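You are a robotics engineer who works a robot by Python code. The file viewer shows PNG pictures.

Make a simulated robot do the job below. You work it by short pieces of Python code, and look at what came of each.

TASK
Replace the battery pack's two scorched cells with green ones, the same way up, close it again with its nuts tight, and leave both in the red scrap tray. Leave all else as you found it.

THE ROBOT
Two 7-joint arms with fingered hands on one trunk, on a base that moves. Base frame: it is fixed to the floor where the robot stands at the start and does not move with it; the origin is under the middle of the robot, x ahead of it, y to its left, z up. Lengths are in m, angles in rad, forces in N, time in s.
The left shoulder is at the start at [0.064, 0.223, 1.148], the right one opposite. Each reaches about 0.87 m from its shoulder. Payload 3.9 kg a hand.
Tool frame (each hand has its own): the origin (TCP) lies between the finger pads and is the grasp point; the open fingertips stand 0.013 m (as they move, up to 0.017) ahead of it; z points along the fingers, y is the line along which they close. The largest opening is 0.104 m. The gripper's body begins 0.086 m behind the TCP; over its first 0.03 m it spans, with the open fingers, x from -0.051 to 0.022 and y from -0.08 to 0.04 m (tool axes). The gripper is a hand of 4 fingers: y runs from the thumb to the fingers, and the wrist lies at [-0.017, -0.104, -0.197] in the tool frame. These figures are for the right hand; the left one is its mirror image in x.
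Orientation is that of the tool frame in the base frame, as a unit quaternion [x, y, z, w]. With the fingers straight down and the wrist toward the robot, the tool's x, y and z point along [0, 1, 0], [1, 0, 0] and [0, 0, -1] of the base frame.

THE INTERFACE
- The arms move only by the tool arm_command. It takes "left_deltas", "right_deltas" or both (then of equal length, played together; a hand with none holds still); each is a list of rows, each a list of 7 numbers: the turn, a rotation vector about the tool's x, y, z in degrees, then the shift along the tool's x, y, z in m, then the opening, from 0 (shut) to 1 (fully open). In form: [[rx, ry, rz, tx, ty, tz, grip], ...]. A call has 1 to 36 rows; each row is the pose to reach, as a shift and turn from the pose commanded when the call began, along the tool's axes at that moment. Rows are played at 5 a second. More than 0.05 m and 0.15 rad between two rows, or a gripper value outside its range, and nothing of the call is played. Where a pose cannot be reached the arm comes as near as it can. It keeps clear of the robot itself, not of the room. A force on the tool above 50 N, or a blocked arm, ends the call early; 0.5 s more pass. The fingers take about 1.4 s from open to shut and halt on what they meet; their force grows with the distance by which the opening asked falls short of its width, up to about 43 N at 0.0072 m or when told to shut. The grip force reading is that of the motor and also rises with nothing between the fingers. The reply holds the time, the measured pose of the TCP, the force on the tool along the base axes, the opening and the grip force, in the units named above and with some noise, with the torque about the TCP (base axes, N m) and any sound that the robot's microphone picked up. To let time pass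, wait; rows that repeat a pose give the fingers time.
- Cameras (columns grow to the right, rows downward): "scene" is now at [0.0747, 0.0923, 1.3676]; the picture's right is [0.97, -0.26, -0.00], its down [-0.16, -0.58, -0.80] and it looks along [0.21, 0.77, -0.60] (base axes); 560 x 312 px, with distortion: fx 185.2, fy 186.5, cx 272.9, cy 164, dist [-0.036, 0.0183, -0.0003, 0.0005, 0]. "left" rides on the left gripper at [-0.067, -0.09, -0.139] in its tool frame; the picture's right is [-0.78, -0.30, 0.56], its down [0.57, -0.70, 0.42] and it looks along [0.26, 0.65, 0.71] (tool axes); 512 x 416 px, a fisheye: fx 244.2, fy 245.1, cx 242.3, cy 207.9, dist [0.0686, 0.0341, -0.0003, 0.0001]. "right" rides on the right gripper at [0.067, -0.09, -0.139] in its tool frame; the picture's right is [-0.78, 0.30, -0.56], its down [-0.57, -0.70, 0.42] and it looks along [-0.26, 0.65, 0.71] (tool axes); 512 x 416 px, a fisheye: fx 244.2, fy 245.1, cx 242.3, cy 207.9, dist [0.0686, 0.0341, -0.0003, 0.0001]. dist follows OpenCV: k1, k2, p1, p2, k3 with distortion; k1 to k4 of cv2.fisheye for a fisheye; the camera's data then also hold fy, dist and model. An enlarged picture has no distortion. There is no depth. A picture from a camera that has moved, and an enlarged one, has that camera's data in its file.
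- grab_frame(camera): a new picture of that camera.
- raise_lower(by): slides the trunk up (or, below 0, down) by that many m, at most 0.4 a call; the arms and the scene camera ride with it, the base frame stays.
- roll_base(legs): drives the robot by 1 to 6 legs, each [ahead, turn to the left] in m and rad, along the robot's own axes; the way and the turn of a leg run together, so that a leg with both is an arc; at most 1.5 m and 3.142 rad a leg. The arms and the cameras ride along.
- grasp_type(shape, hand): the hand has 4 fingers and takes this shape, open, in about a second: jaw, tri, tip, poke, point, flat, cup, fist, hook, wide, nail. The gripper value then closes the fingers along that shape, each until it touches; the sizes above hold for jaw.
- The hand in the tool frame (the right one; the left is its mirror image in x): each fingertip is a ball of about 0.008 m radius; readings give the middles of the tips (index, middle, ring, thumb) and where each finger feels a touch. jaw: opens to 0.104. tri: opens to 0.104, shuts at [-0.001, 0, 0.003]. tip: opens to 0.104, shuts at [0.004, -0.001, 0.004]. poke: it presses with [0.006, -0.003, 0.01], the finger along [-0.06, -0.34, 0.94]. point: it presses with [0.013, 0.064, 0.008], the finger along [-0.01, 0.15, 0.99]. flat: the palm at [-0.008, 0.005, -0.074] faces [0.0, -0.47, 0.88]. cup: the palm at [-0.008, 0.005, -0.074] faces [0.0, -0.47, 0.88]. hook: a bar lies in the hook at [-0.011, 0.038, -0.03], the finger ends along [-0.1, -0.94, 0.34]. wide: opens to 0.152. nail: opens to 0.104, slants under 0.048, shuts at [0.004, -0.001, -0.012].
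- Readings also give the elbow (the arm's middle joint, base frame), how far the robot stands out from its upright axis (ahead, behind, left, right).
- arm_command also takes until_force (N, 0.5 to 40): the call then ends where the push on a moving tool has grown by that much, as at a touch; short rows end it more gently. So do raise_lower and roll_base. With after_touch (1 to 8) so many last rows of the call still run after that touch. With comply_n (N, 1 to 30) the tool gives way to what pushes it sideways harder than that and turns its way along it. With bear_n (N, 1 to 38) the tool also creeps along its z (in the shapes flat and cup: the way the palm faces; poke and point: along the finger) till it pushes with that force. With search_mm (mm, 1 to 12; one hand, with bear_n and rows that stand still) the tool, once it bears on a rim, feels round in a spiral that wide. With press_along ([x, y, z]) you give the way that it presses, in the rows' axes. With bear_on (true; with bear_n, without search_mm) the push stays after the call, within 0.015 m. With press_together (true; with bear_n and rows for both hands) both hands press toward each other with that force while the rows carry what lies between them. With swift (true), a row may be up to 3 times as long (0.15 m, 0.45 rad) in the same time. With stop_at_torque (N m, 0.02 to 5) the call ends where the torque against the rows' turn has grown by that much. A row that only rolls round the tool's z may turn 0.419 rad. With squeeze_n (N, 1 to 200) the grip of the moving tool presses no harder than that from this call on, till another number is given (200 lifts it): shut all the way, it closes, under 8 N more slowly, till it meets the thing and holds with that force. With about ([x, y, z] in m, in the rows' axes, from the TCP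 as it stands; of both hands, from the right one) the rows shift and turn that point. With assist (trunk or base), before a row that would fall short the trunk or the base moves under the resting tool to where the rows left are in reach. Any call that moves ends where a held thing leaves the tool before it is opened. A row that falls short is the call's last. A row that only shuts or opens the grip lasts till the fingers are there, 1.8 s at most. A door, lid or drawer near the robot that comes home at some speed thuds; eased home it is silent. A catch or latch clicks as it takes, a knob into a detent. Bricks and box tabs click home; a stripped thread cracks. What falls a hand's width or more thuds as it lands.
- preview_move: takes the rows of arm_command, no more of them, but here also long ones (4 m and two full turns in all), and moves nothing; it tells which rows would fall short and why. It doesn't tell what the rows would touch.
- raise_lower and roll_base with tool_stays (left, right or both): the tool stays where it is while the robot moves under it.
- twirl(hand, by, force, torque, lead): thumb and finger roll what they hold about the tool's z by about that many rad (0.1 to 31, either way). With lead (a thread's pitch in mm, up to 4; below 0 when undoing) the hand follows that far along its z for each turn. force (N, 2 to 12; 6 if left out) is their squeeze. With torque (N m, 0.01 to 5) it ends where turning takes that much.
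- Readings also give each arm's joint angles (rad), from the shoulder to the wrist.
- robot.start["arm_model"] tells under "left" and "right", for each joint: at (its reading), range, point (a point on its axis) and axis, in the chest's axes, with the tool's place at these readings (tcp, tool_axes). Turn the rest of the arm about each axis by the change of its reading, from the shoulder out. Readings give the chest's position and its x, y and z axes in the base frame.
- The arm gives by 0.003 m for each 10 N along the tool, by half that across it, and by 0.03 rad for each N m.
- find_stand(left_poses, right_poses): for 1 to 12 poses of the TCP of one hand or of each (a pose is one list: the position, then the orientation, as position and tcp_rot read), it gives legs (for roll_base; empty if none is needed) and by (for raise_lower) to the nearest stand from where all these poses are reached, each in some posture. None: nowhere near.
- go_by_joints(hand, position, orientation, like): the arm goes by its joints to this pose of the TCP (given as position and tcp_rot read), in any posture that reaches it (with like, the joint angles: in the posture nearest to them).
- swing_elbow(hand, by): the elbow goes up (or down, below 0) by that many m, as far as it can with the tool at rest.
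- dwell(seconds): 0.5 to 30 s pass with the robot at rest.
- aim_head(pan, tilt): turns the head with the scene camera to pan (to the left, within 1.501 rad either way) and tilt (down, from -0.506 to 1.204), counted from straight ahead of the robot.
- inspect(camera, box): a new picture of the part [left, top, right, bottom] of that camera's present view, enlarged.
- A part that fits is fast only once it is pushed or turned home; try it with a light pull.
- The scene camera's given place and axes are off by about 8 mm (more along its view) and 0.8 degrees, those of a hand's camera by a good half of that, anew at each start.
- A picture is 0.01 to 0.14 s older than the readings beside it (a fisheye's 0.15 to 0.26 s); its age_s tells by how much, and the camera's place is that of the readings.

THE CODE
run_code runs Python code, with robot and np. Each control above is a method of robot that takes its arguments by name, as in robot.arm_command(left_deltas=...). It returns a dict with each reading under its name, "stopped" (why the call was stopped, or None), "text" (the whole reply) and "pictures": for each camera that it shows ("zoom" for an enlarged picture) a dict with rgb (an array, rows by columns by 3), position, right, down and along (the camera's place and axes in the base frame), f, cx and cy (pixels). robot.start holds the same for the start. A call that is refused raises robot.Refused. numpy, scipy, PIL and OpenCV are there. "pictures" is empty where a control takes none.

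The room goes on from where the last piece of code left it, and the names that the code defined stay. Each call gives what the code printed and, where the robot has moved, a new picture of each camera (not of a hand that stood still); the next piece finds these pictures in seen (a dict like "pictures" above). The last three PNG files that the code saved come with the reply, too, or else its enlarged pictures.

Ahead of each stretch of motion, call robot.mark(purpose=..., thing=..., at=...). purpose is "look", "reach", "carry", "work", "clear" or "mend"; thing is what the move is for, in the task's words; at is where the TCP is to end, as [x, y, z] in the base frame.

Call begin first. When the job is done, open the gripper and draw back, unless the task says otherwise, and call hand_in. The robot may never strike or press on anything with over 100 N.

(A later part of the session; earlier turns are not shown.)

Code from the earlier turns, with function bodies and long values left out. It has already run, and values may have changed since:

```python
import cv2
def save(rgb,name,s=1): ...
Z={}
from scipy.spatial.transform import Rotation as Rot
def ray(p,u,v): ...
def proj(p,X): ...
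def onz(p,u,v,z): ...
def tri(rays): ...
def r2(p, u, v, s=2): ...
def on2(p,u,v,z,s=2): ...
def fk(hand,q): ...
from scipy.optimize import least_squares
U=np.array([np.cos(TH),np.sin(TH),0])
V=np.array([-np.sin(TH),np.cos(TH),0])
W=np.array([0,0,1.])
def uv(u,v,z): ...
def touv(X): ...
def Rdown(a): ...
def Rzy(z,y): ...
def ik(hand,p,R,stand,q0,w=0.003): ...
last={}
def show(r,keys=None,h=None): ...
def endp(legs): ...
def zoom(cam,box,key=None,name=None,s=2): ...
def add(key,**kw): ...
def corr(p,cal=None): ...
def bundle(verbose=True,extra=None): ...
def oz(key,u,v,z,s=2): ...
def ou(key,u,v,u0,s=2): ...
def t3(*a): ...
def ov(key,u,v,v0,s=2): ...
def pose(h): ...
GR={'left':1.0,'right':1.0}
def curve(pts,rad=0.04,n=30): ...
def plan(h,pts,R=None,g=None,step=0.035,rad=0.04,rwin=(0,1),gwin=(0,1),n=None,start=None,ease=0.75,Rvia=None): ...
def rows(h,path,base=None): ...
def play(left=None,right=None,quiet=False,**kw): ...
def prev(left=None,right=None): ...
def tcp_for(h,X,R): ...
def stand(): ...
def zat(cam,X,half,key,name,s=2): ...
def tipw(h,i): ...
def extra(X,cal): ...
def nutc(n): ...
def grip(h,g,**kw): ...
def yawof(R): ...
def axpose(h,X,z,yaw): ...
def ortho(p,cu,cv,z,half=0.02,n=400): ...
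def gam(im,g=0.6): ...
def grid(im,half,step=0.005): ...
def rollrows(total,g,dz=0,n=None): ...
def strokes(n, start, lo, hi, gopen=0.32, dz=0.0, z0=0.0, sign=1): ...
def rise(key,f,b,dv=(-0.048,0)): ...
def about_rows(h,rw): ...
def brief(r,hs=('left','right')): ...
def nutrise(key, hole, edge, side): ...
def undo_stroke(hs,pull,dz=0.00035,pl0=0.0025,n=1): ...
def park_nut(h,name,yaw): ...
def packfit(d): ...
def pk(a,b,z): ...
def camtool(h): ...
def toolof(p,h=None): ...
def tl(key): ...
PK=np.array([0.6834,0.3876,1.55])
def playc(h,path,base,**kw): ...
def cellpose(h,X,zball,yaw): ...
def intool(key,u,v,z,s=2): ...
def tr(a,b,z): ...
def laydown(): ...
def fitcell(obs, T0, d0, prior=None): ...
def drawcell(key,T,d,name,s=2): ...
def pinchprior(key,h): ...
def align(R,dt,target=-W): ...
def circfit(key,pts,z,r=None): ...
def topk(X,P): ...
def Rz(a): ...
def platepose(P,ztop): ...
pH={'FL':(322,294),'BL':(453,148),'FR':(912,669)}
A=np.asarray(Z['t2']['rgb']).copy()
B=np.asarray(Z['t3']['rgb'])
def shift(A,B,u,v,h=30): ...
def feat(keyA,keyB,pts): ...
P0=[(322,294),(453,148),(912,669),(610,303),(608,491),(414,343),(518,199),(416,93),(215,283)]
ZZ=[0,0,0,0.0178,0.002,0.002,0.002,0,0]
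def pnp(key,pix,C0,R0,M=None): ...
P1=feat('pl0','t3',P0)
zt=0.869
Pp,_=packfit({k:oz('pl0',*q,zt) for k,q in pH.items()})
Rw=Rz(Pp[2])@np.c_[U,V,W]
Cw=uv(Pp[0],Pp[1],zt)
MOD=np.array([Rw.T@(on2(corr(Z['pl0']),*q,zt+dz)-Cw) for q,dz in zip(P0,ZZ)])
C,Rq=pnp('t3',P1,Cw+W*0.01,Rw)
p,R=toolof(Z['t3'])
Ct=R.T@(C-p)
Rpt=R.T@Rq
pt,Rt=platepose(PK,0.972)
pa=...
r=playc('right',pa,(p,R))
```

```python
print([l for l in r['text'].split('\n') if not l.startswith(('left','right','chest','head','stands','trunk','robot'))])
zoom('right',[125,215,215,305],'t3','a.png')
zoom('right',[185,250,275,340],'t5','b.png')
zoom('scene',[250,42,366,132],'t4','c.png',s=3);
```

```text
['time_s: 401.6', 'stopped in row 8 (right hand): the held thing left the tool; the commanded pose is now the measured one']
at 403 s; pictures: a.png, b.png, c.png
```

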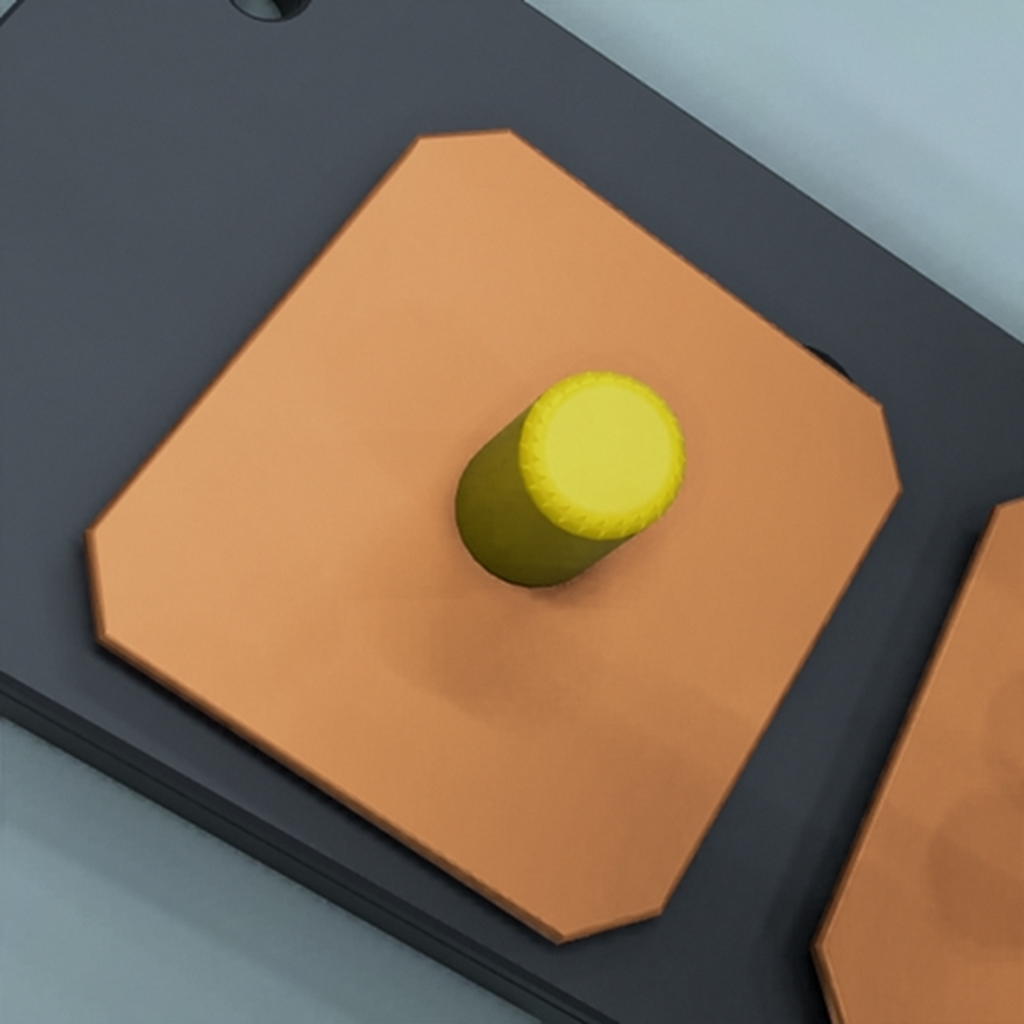

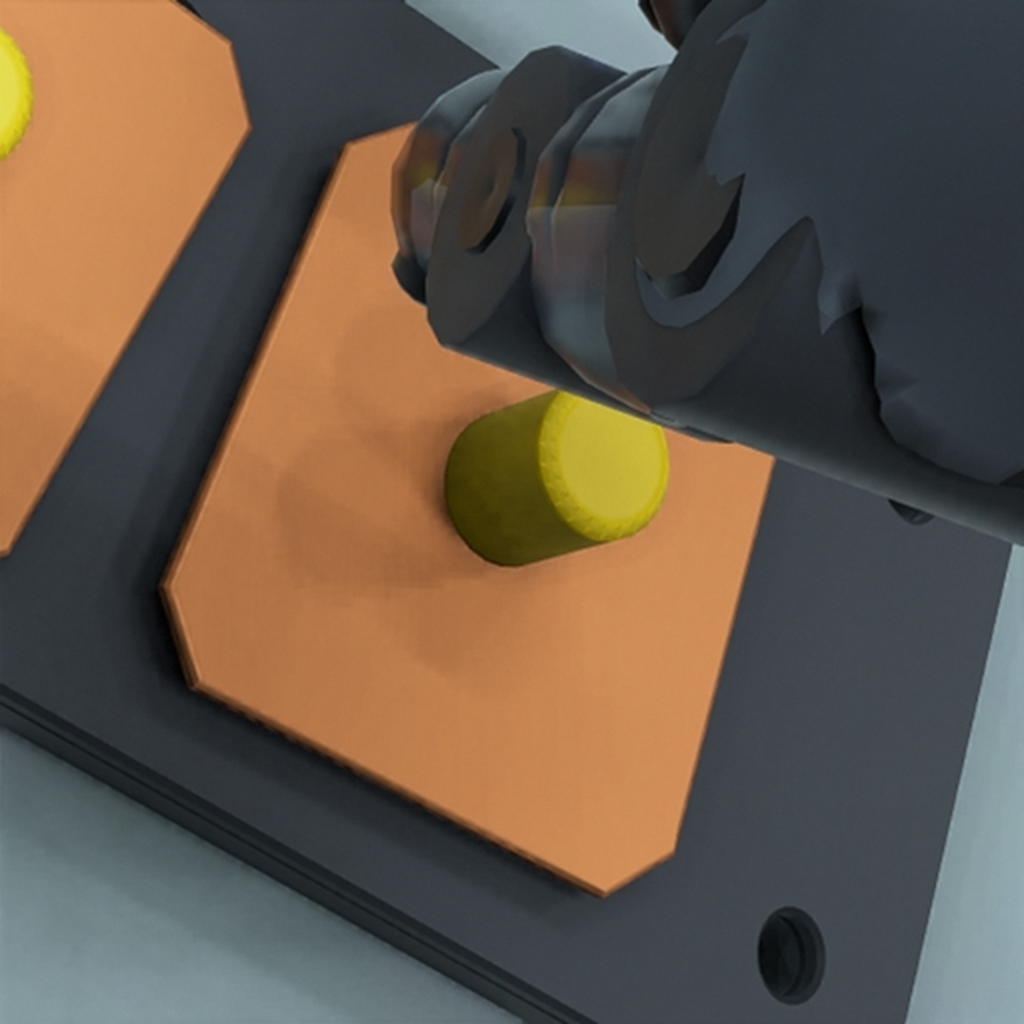

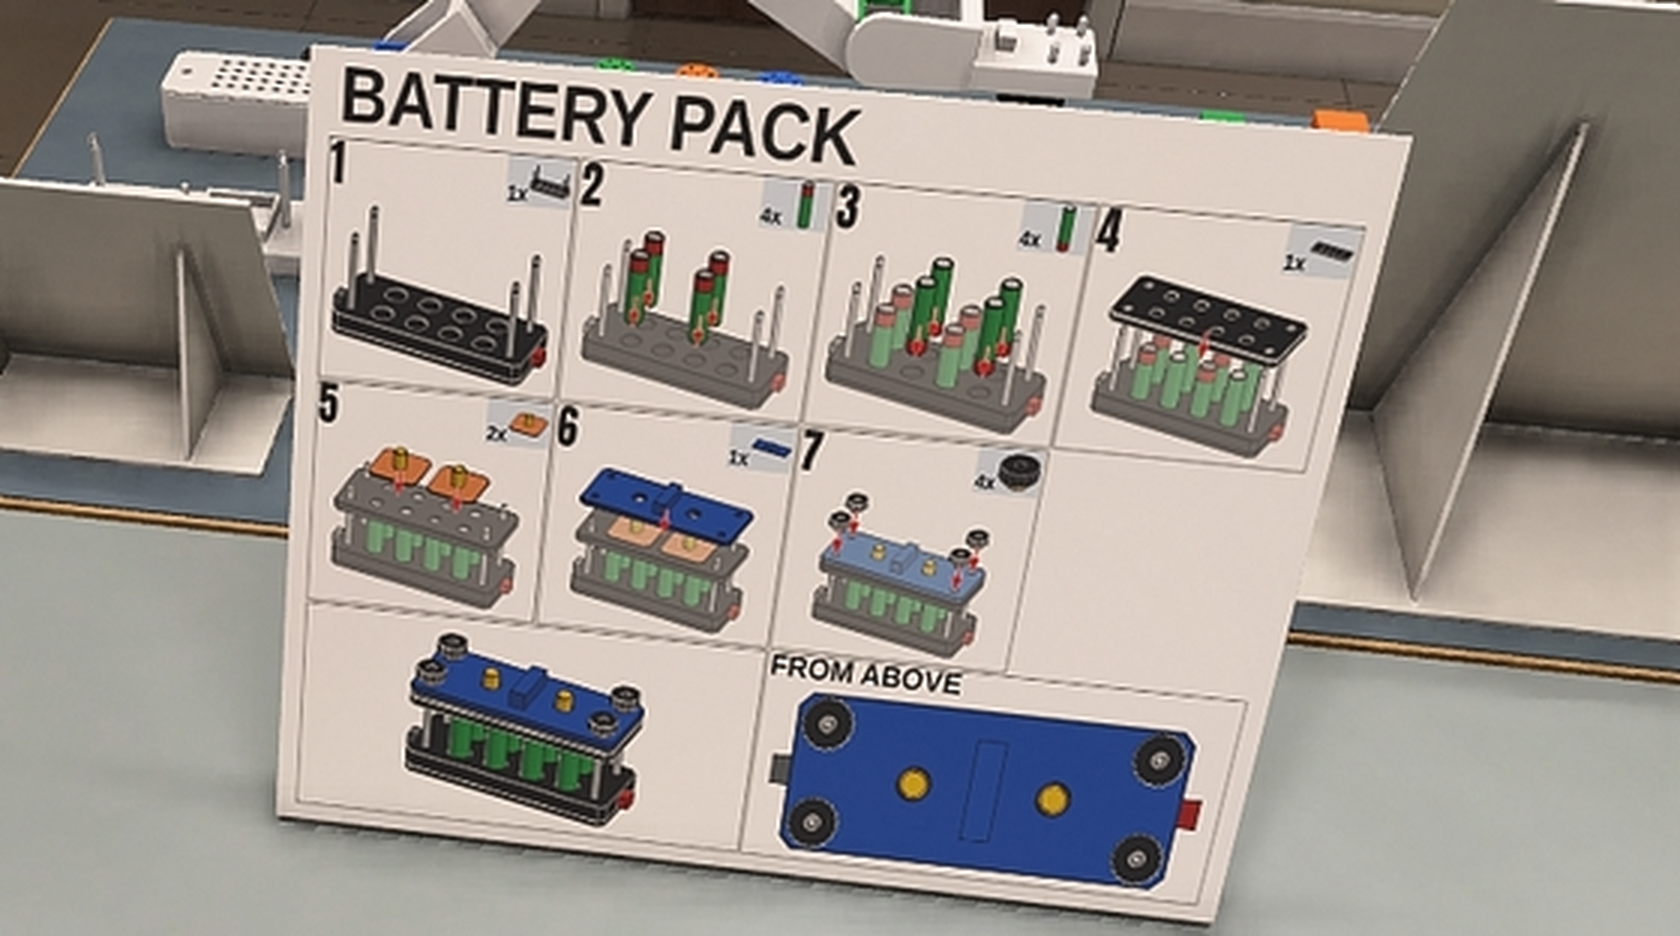

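```python
pH={'FL':(279,421),'BL':(388,293),'FR':(744,697)}
for zt in(0.868,0.869,0.870): print(zt,packfit({k:oz('t2',*q,zt) for k,q in pH.items()}))
zoom('right',[300,285,420,405],'t3','a.png')
zoom('scene',[365,160,455,210],'t4','b.png')
print(Z['gF3']['cam'],Z['sR']['cam'])
save(Z['sR']['rgb'],'c.png',2)
```

```text
0.868 (array([ 0.6619,  0.1379, -1.0166]), np.float64(0.9174669405753109))
0.869 (array([ 0.6615,  0.1381, -1.0166]), np.float64(0.41917984773637285))
0.87 (array([ 0.6611,  0.1383, -1.0166]), np.float64(0.11522729581692204))
left scene
at 403 s; pictures: a.png, b.png, c.png
```

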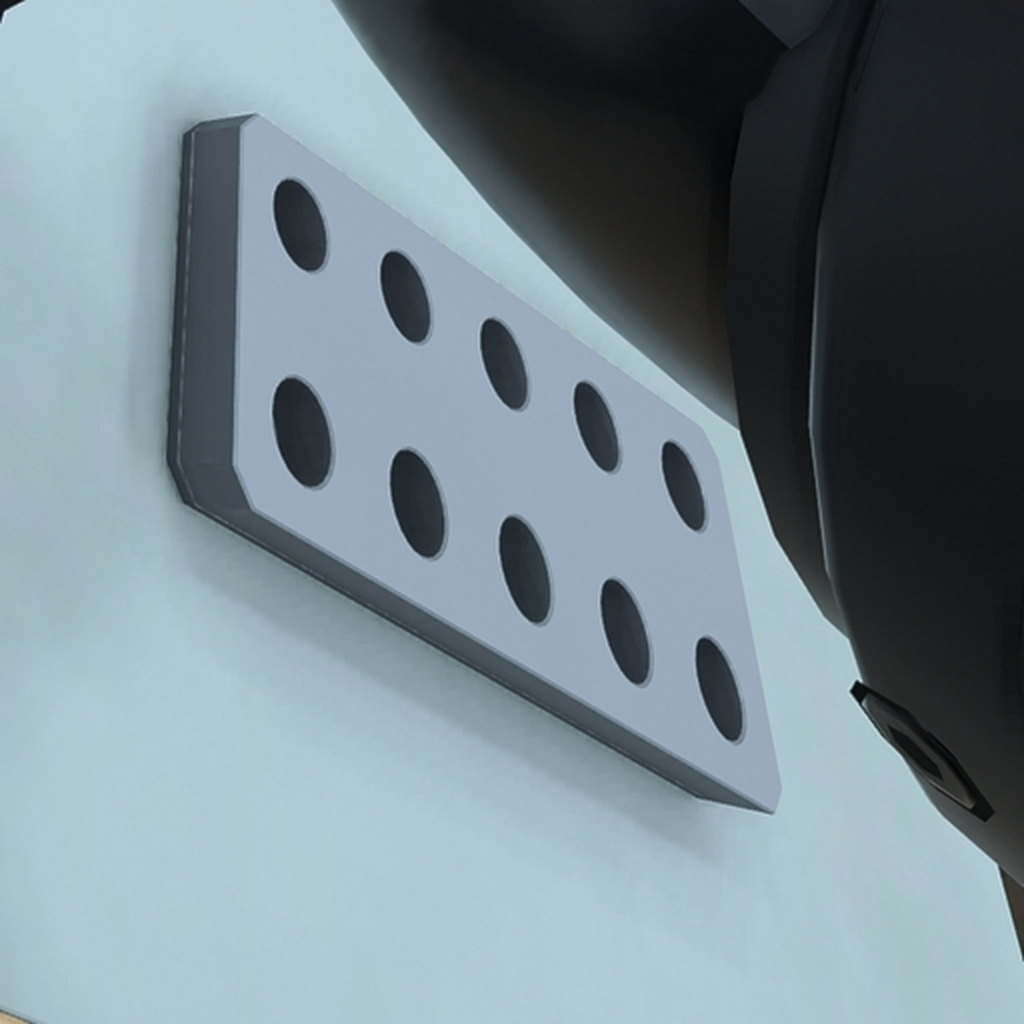

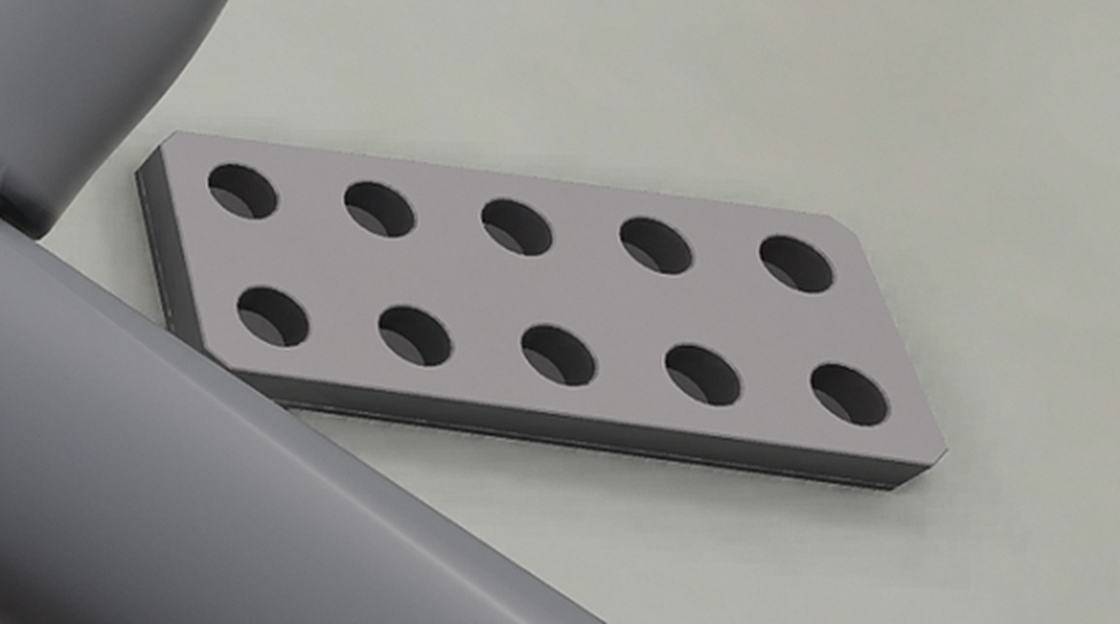

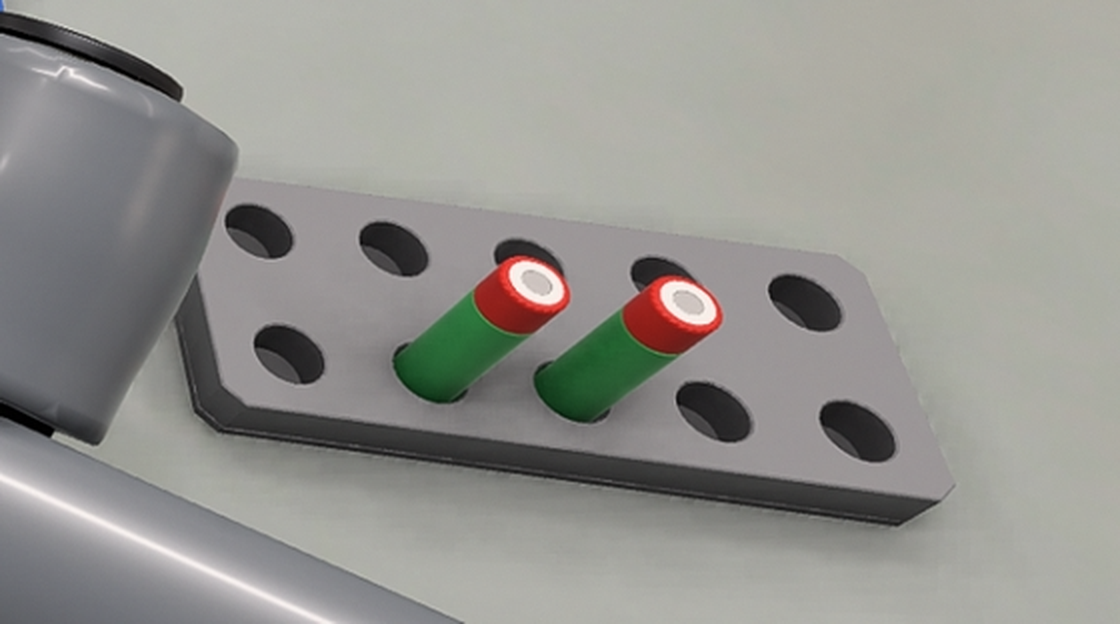

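```python
for a,b in[((301,224),(243,191)),((302,432),(273,316)),((720,690),(849,394)),((684,485),(796,263)),((242,129),(162,143)),((233,463),(203,346))]:
    print(t3(('t3',)+a,('t4',)+b))
print('bottom',oz('t3',183,133,0.860),oz('t3',168,462,0.860),oz('t3',183,500,0.860))
for z in(0.874,0.876,0.878): print(z,oz('t3',242,129,z),oz('t3',233,463,z),oz('t3',250,510,z))
print('bar L post',oz('t2',489,438,0.870+0.021),oz('t2',489,438,0.870+0.018))
```

```text
(array([ 0.7077, -0.0782,  0.8786]), array([0.0863, 0.0863]))
(array([ 0.6637, -0.0782,  0.8784]), array([0.2112, 0.2112]))
(array([ 0.6631, -0.2372,  0.8798]), array([0.2159, 0.2159]))
(array([ 0.7072, -0.237 ,  0.88  ]), array([0.0416, 0.0416]))
(array([ 0.7211, -0.0564,  0.879 ]), array([0.3617, 0.3617]))
(array([ 0.6501, -0.0558,  0.8785]), array([0.1429, 0.1429]))
bottom [ 0.723  -0.0581  0.86  ] [ 0.6502 -0.0582  0.86  ] [ 0.6448 -0.0634  0.86  ]
0.874 [ 0.7243 -0.0625  0.874 ] [ 0.6517 -0.0614  0.874 ] [ 0.6451 -0.0669  0.874 ]
0.876 [ 0.7228 -0.0599  0.876 ] [ 0.651  -0.0588  0.876 ] [ 0.6444 -0.0643  0.876 ]
0.878 [ 0.7214 -0.0574  0.878 ] [ 0.6502 -0.0562  0.878 ] [ 0.6437 -0.0617  0.878 ]
bar L post [0.6549 0.1728 0.891 ] [0.6562 0.1723 0.888 ]
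at 403 s; pictures: none, as the robot has not moved
```

```python
Pp,_=packfit({k:oz('t2',*q,0.870) for k,q in pH.items()})
base=toolof(Z['t2'])
def onplate(P,a,b,z):
    c,s=np.cos(np.radians(P[2])),np.sin(np.radians(P[2]));return uv(P[0]+a*c-b*s,P[1]+a*s+b*c,z)
Rt=Rdown(Pp[2])@Rot.from_rotvec([np.radians(-1.0),0,0]).as_matrix()
pt=onplate(Pp,0.0005,-0.055,0.880)
robot.mark(purpose='mend',thing='top plate',at=list(pt-W*0.008))
pa=plan('right',[pt+W*0.035,pt],Rt,0.86,step=0.018,rad=0.02,gwin=(0,0.45),start=(base[0],base[1],0.43))
r=playc('right',pa,base)
zoom('right',[70,130,330,390],'t2','a.png');print(tl('t2'))
```

```text
405.1 right axis [0.6595 0.0876 0.8788] yaw -0.9 F [-0.6, -0.3, 0.3]  T [-0.01, 0.03, -0.01] w 0.0915 gf 0.1 tips [0.0117, 0.0526, 0.0037] [-0.0006, -0.0543, 0.003]
(array([0.6601, 0.0845, 0.8789]), np.float64(-1.1428209106744418), array([ 0.0147,  0.0007, -0.9999]))
at 405 s; pictures: scene, right, a.png
```

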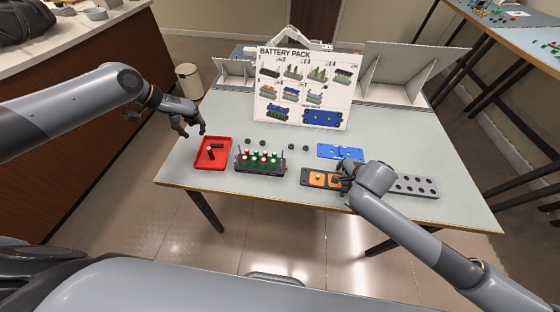

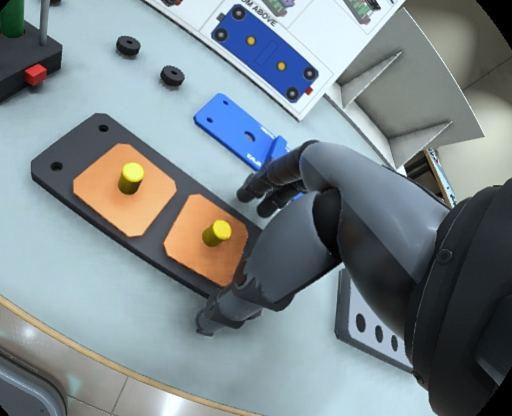

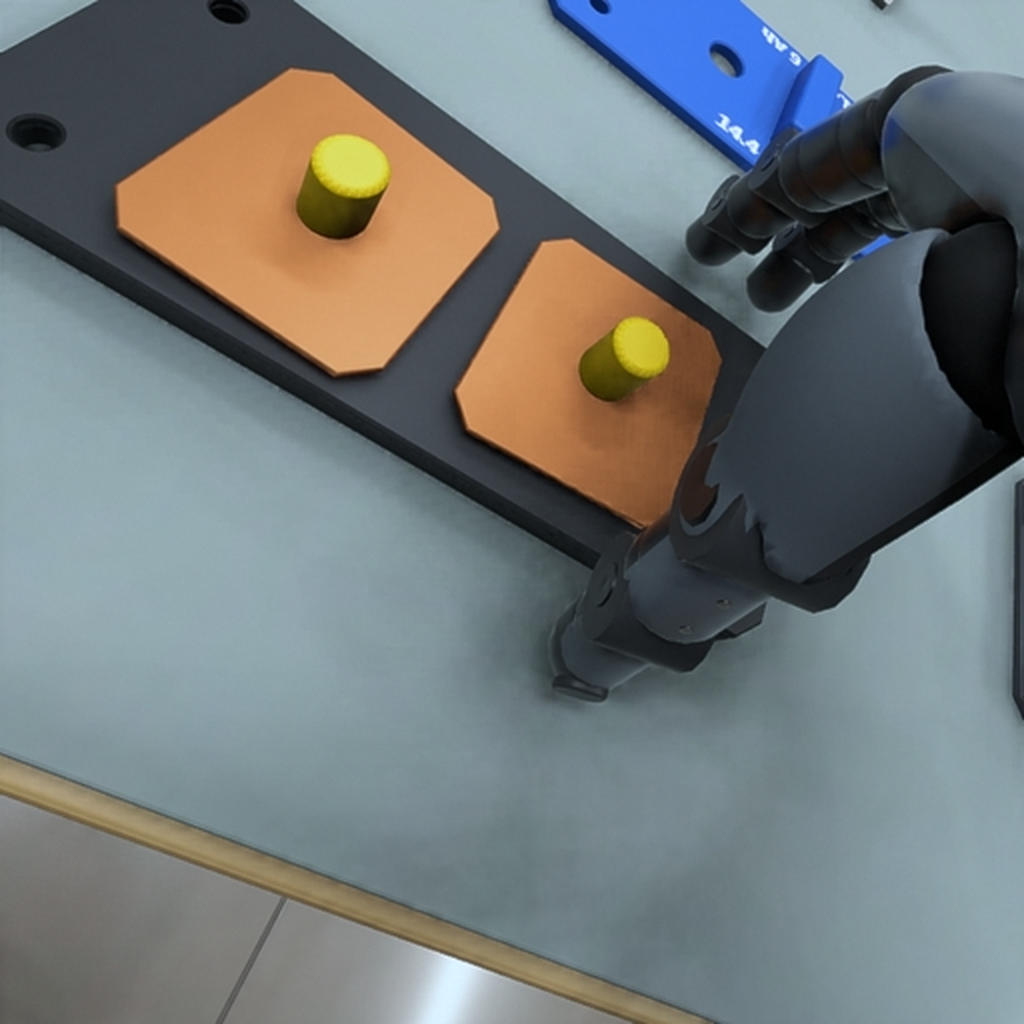

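```python
base=toolof(Z['t2'])
print(oz('t2',37,132,0.870),oz('t2',229,10,0.870),touv(onplate(Pp,-0.024,0.08,0.87)))
path=[(np.r_[pt[:2],z],Rt,0.84) for z in(0.876,0.8735,0.8715,0.870,0.8685,0.867)]
r=playc('right',path,base,until_force=3.5);print(r.get('right_touch'))
GR['right']=0
r=robot.arm_command(right_deltas=[[0,0,0,0,0,0,0]]*6,squeeze_n=8,bear_n=3);brief(r,['right']);print(r.get('right_touch'),r['right_fingertips'])
zoom('right',[20,90,340,410],'t2','a.png');print(tl('t2'))
```

```text
[0.6374 0.2184 0.87  ] [0.6846 0.2174 0.87  ] [0.6385 0.2187 0.87  ]
406.7 right axis [0.6612 0.0862 0.8726] yaw -1.1 F [-0.4, -0.1, 0.7]  T [-0.01, 0.02, -0.01] w 0.0875 gf 0.1 tips [0.0118, 0.0512, 0.0056] [-0.0006, -0.0529, 0.0034]
STOPPED stopped in row 6 (right hand): the force on the tool changed by as much as was asked; the commanded pose now lies on the row's line, as far along as the tool got
[None, None, None, [-0.0002, -0.0533, 0.0103]]
408.7 right axis [0.6607 0.0863 0.8722] yaw -1.2 F [-1.1, 0.7, 3.1] [-1.02, 0.58, 3.13] T [-0.03, 0.28, -0.01] w 0.0716 gf 8.3 tips [0.0116, 0.0417, 0.0039] [-0.0008, -0.0464, 0.0023]
[[0.0111, 0.0363, 0.0044], [-0.0107, 0.0356, 0.0036], None, [0.0008, -0.0457, 0.0057]] [[0.0116, 0.0417, 0.0039], [-0.0108, 0.0413, 0.0038], [-0.0293, -0.0058, -0.0618], [-0.0008, -0.0464, 0.0023]]
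(array([0.6605, 0.0822, 0.8721]), np.float64(-1.237579929481284), array([ 0.0188,  0.0034, -0.9998]))
at 409 s; pictures: scene, right, a.png
```

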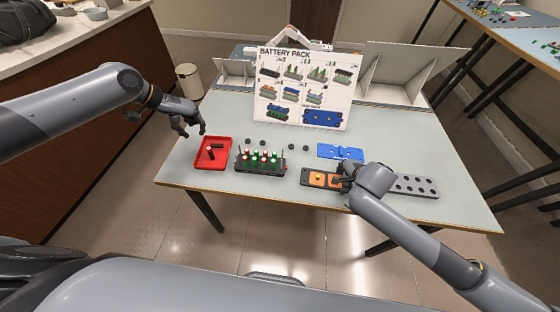

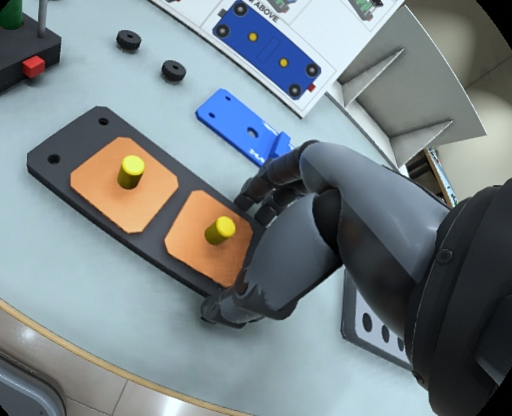

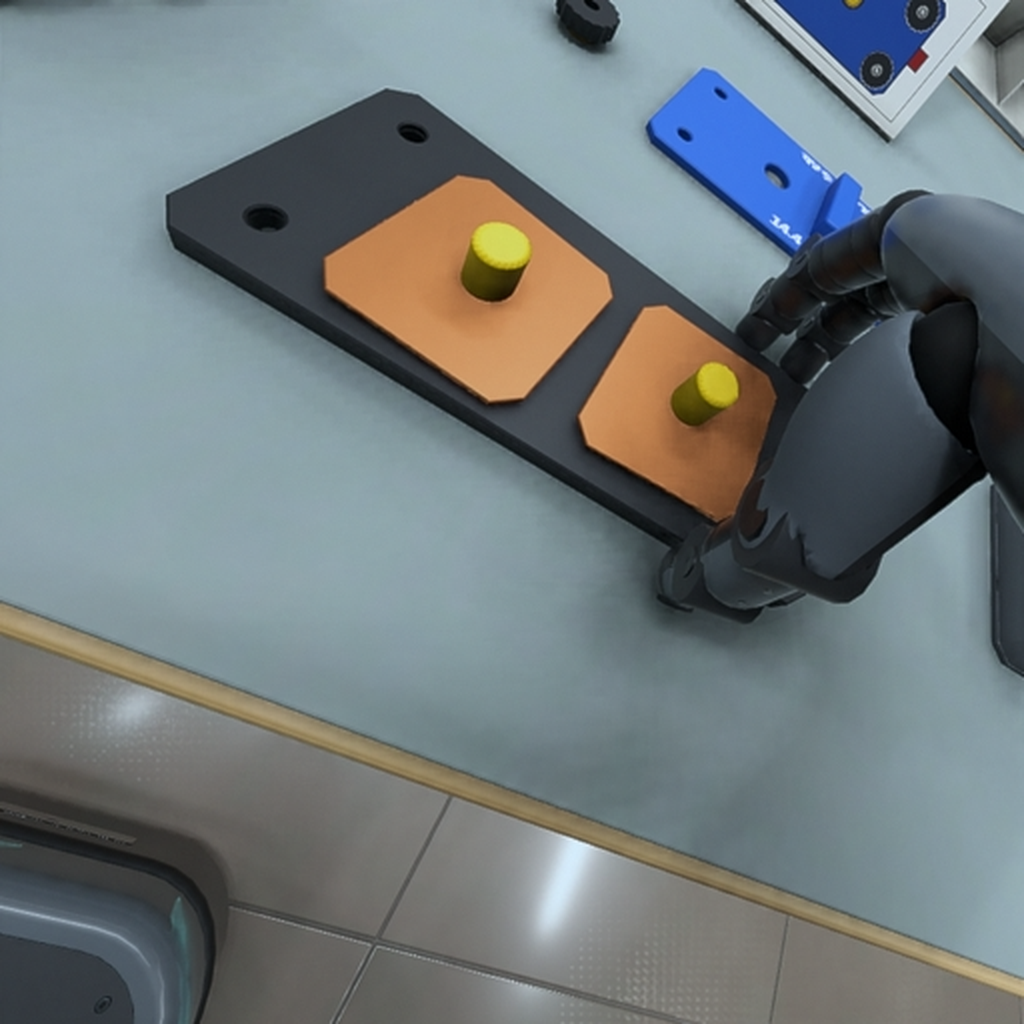

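```python
p,R=toolof(Z['t2']);G0=(p,R)
piv=onplate(Pp,0,0.094,0.860)
def tilt(th,dv,du):
    Q=Rot.from_rotvec(-U*np.radians(th)).as_matrix();return piv+Q@(G0[0]-piv)+V*dv+U*du,Q@G0[1],0.0
path=[tilt(0.6,0,0),tilt(1.2,-0.002,0)]
for s in np.linspace(0,1,10)[1:]:
    e=0.3*s+0.7*(3*s*s-2*s**3);path.append(tilt(1.4+max(0,e-0.6)/0.4*2.0,-0.002-0.087*e,0.008*e))
path+=[tilt(4.6,-0.090,0.008),tilt(5.8,-0.091,0.008),tilt(6.8,-0.092,0.008),tilt(7.4,-0.092,0.008)]
robot.mark(purpose='mend',thing='top plate',at=list(tilt(5.8,-0.114,0.008)[0]))
r=playc('right',path,G0);print(r.get('right_touch'))
zoom('right',[20,90,380,410],'t3','a.png');print(tl('t3'))
zat('scene',uv(0.67,-0.03,0.875),35,'t4','b.png');
```

```text
412.2 right axis [ 0.6702 -0.0029  0.8903] yaw -0.9 F [0.4, 0.8, -2.3]  T [0.0, 0.05, 0.01] w 0.0718 gf 7.8 tips [0.0112, 0.0434, 0.0042] [-0.0003, -0.0459, 0.0032]
[[0.0108, 0.037, 0.0039], [-0.0107, 0.0375, 0.0036], None, [-0.0011, -0.0385, 0.0035]]
(array([ 0.6703, -0.0082,  0.8912]), np.float64(-0.9490998979470348), array([ 0.0256, -0.1324, -0.9909]))
at 412 s; pictures: scene, right, a.png, b.png
```

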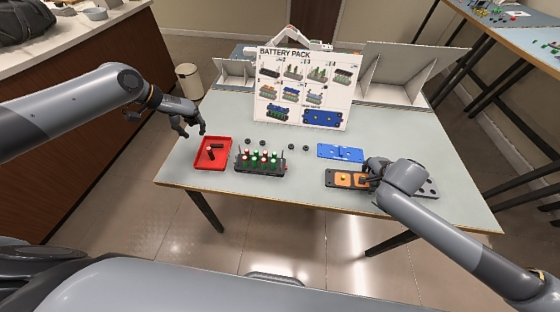

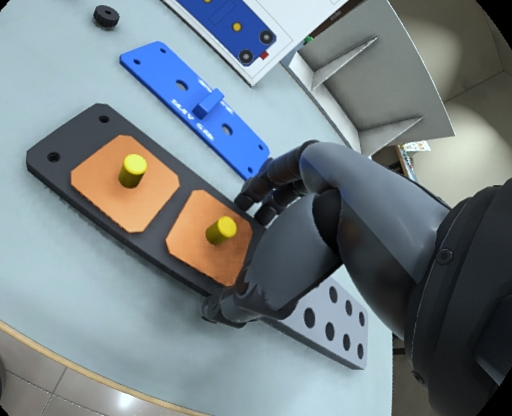

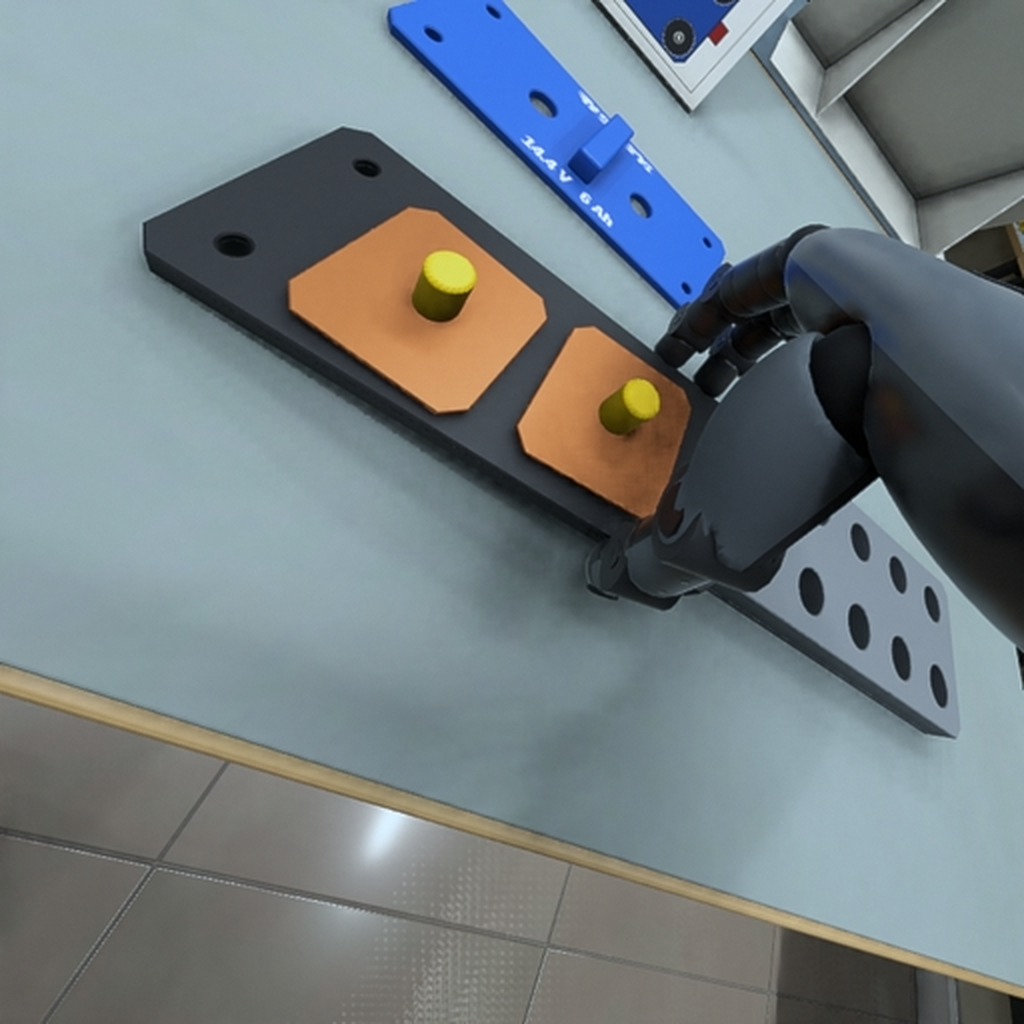

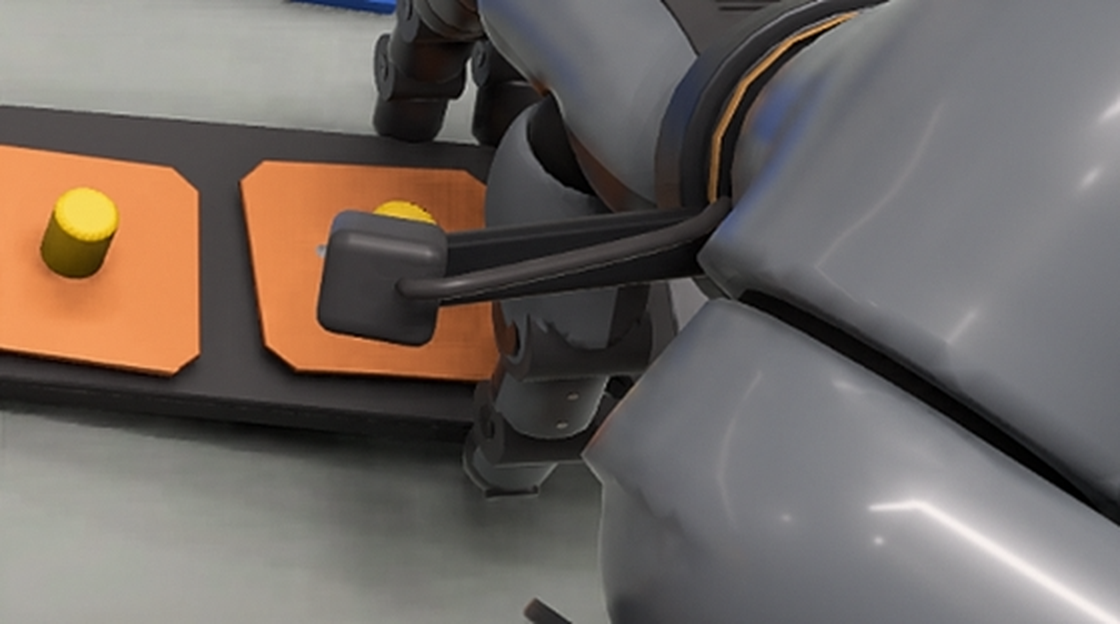

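```python
b=tilt(7.4,-0.092,0.008)[:2]
path=[tilt(7.4,-0.097,0.008),tilt(7.4,-0.105,0.008),tilt(7.3,-0.112,0.008),tilt(6.9,-0.115,0.008),tilt(6.3,-0.115,0.008),tilt(5.8,-0.115,0.008),tilt(5.6,-0.115,0.008)]
r=playc('right',path,b);print(r.get('right_touch'))
zoom('right',[20,90,380,410],'t3','a.png');print(tl('t3'))
```

```text
413.8 right axis [ 0.6703 -0.0265  0.8866] yaw -1.0 F [1.1, 0.2, 1.7]  T [0.02, 0.02, -0.07] w 0.0737 gf 7.7 tips [0.0112, 0.0434, 0.0042] [-0.001, -0.045, 0.003]
[[0.011, 0.0366, 0.0038], [-0.0117, 0.0361, 0.0045], None, [-0.0006, -0.0388, 0.0031]]
(array([ 0.6698, -0.032 ,  0.8886]), np.float64(-1.126902608446939), array([ 0.0222, -0.1004, -0.9947]))
at 414 s; pictures: scene, right, a.png
```

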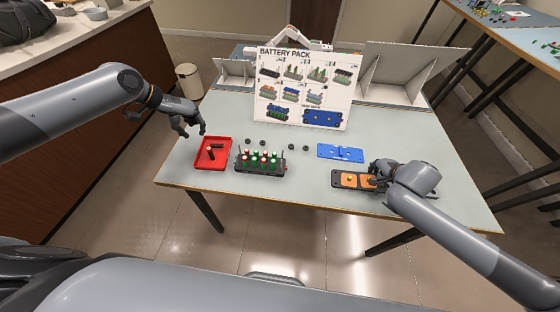

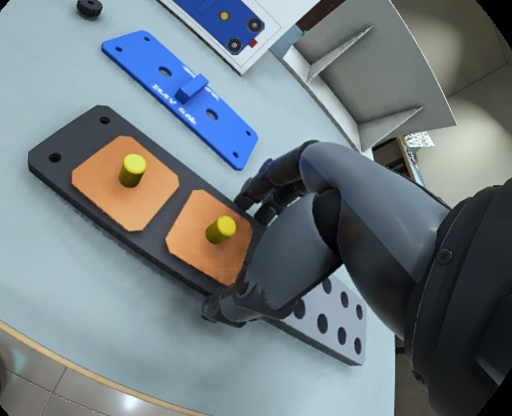

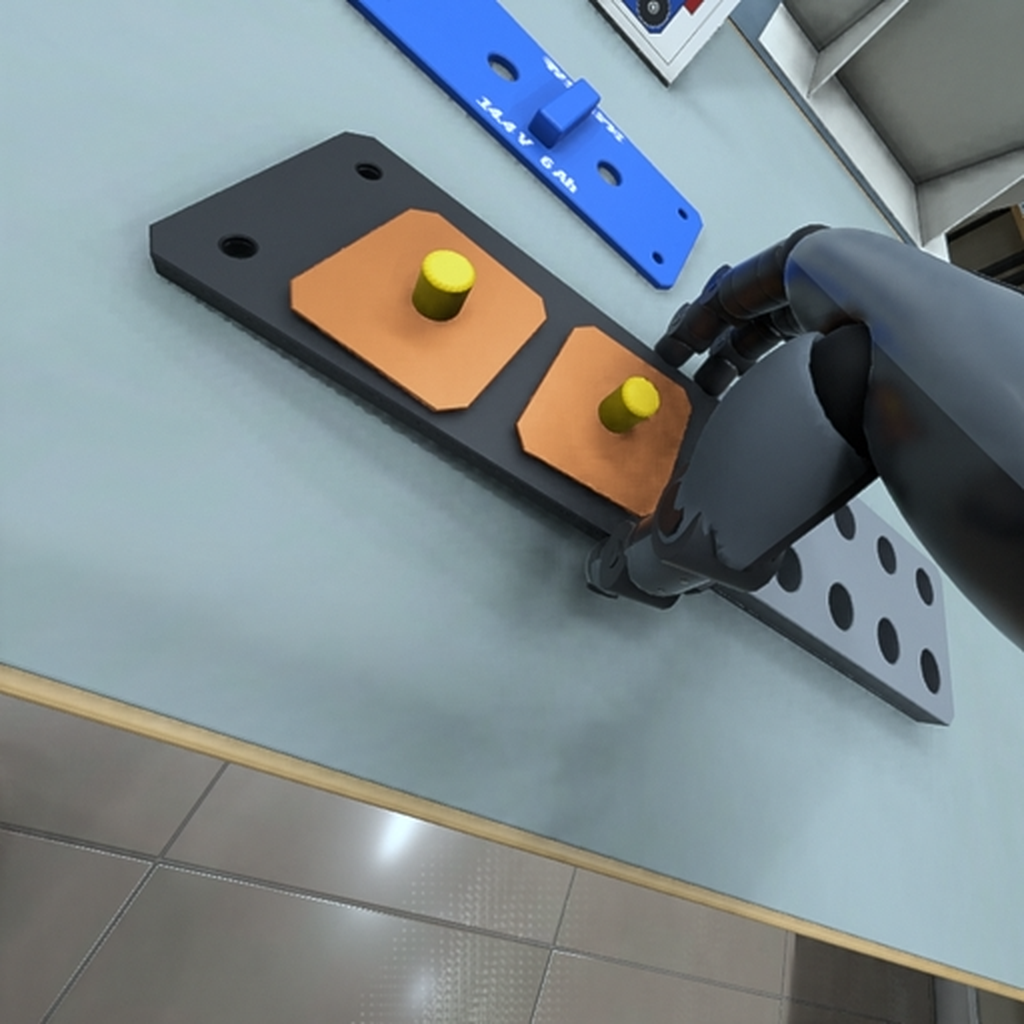

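```python
GR['right']=0.87
robot.mark(purpose='mend',thing='top plate',at=list(pose('right')[0]+V*0.055-W*0.010))
rw=[[0,0,0,0,0,0,0.87]]
for s in(0.12,0.35,0.65,0.88,1.0): rw.append([0,0,0,0.055*s,-0.001*s,0.0040*s,0.87])
r=robot.arm_command(right_deltas=rw);brief(r,['right']);print(r.get('right_touch'))
zoom('right',[70,130,330,390],'t2','a.png');print(tl('t2'))
```

```text
416.2 right axis [0.6702 0.0261 0.8766] yaw -1.0 F [-0.3, -0.1, 0.2]  T [-0.01, 0.01, 0.01] w 0.0902 gf 0.0 tips [0.0125, 0.0534, 0.0045] [-0.0012, -0.0541, 0.0029]
None
(array([0.67  , 0.0235, 0.8765]), np.float64(-1.1180080673523347), array([ 0.0204, -0.0998, -0.9948]))
at 416 s; pictures: scene, right, a.png
```

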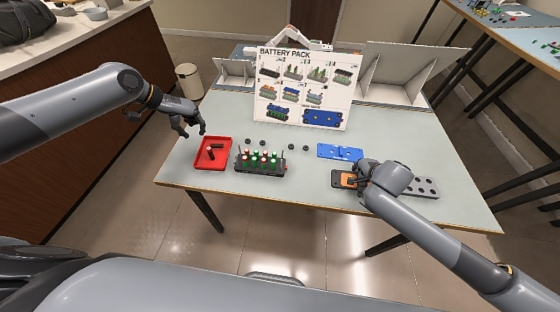

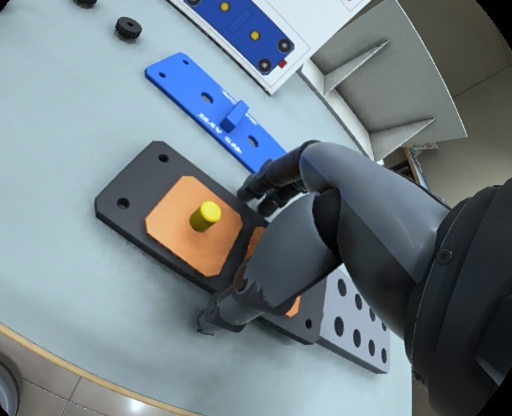

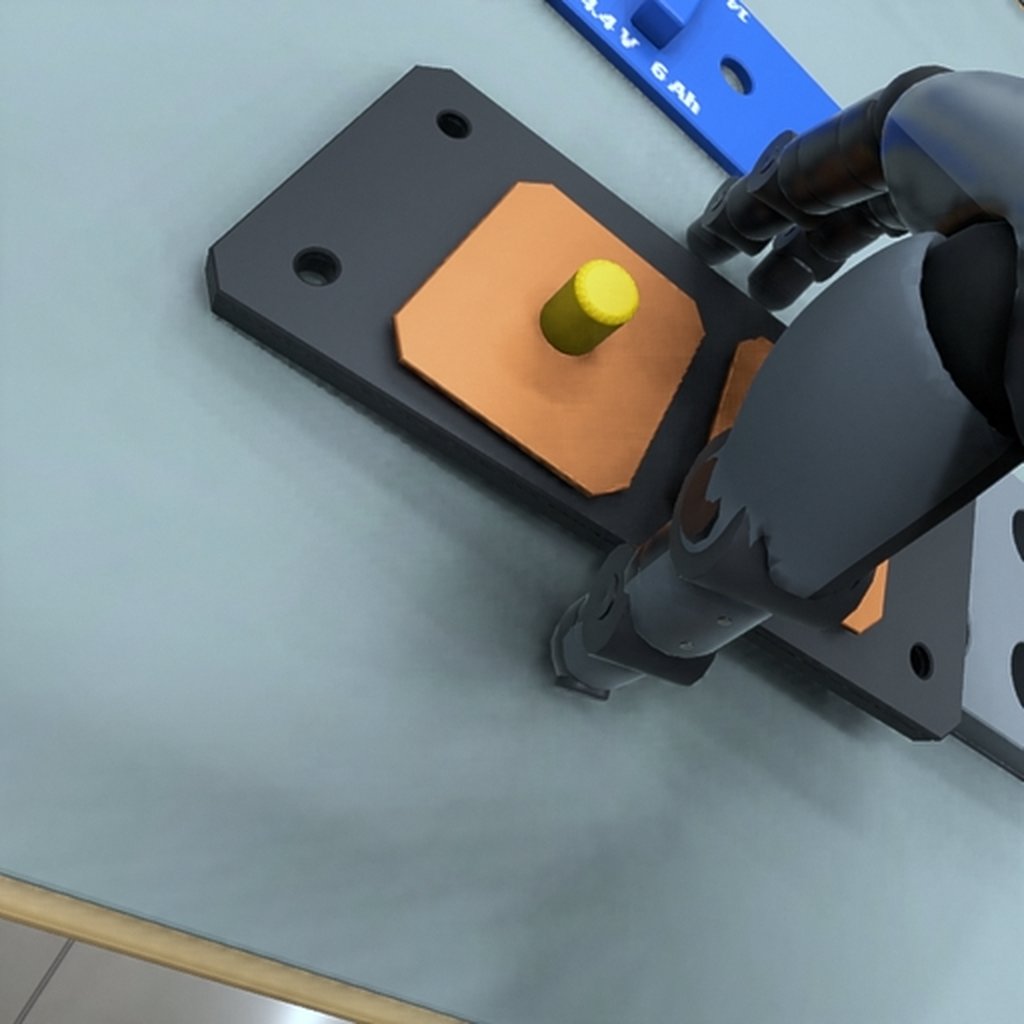

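```python
Q0=[(322,294),(453,148),(912,669),(416,93),(215,283),(950,728)]
MODP=np.array([Rw.T@(on2(corr(Z['pl0']),*q,0.869)-Cw) for q in Q0]);print(MODP*1000)
Q1=[(317,266),(454,124),(921,661),(416,66),(207,255),(960,719)]
p,R=toolof(Z['t2'])
C,Rq=pnp('t2',Q1,p+R@Ct,R@Rpt,MODP);print(touv(C),touv(Rq[:,2]),touv(Rq[:,0]),'in tool',R.T@(C-p),R.T@Rq)
for t in last['right_fingertips']: print(Rq.T@(p+R@t-C)*1000)
p2,R2=toolof(Z['plu']);C2,Rq2=pnp('plu',[(320,285),(452,137),(912,662),(415,80),(213,273),(951,722)],p2+R2@Ct,R2@Rpt,MODP);print('earlier good grip',R2.T@(C2-p2),R2.T@Rq2)
```

```text
[[-23.905   79.9745   0.    ]
 [ 23.9222  80.0575   0.    ]
 [-24.0173 -80.032    0.    ]
 [ 30.7447  94.1911   0.    ]
 [-32.9509  94.448    0.    ]
 [-31.6872 -94.5733   0.    ]]
pnp rms 0.8530000495449546
[0.6694 0.0261 0.8791] [-0.017   0.1051  0.9943] [ 0.9994 -0.0273  0.02  ] in tool [ 0.0024 -0.0005 -0.0028] [[-0.0075  1.      0.0053]
 [ 1.      0.0075  0.0033]
 [ 0.0032  0.0054 -1.    ]]
[53.8736 10.5602 -7.0766]
[ 53.5524 -13.342   -7.3059]
[ -6.3907 -33.0993  50.4963]
[-53.5257  -3.949   -5.9002]
pnp rms 0.662870300377396
earlier good grip [ 0.0006 -0.0009  0.0009] [[ 0.0019  1.     -0.0039]
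 [ 1.     -0.0019 -0.    ]
 [-0.     -0.0039 -1.    ]]
at 416 s; pictures: none, as the robot has not moved
```

```python
GR['right']=0
r=robot.arm_command(right_deltas=[[0,0,0,0.002,0,-0.0012,0.82],[0,0,0,0.002,0,-0.0012,0]],squeeze_n=12);brief(r,['right']);print(r.get('right_touch'),r['right_fingertips'])
zoom('right',[70,130,330,390],'t3','a.png');print(tl('t3'))
Q2=feat('t2','t3',Q1);p,R=toolof(Z['t3'])
C,Rq=pnp('t3',Q2,C,Rq,MODP);Ct=R.T@(C-p);Rpt=R.T@Rq;print(touv(C),touv(Rq[:,2]),'in tool',Ct)
for t in last['right_fingertips']: print(Rq.T@(p+R@t-C)*1000)
```

```text
417.7 right axis [0.6695 0.0286 0.8772] yaw -0.9 F [-0.5, 0.2, -0.1]  T [0.0, 0.02, -0.01] w 0.0727 gf 11.7 tips [0.0109, 0.0455, 0.004] [0.0005, -0.0434, 0.0027]
[[0.0111, 0.0391, 0.0046], [-0.011, 0.0395, 0.0042], None, [0.0004, -0.0362, 0.0027]] [[0.0109, 0.0455, 0.004], [-0.0108, 0.0442, 0.0041], [-0.0296, -0.0072, -0.0549], [0.0005, -0.0434, 0.0027]]
(array([0.6692, 0.0242, 0.8777]), np.float64(-1.0601904463820957), array([ 0.0176, -0.0998, -0.9948]))
pnp rms 1.0596408022584964
[0.6677 0.0226 0.8794] [-0.0145  0.1061  0.9943] in tool [-0.0017 -0.0014 -0.0016]
[46.7767 13.0543 -5.3996]
[45.65   -8.6543 -5.6411]
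[ -5.7697 -28.2377  53.0863]
[-42.041    1.9394  -4.4284]
at 418 s; pictures: scene, right, a.png
```

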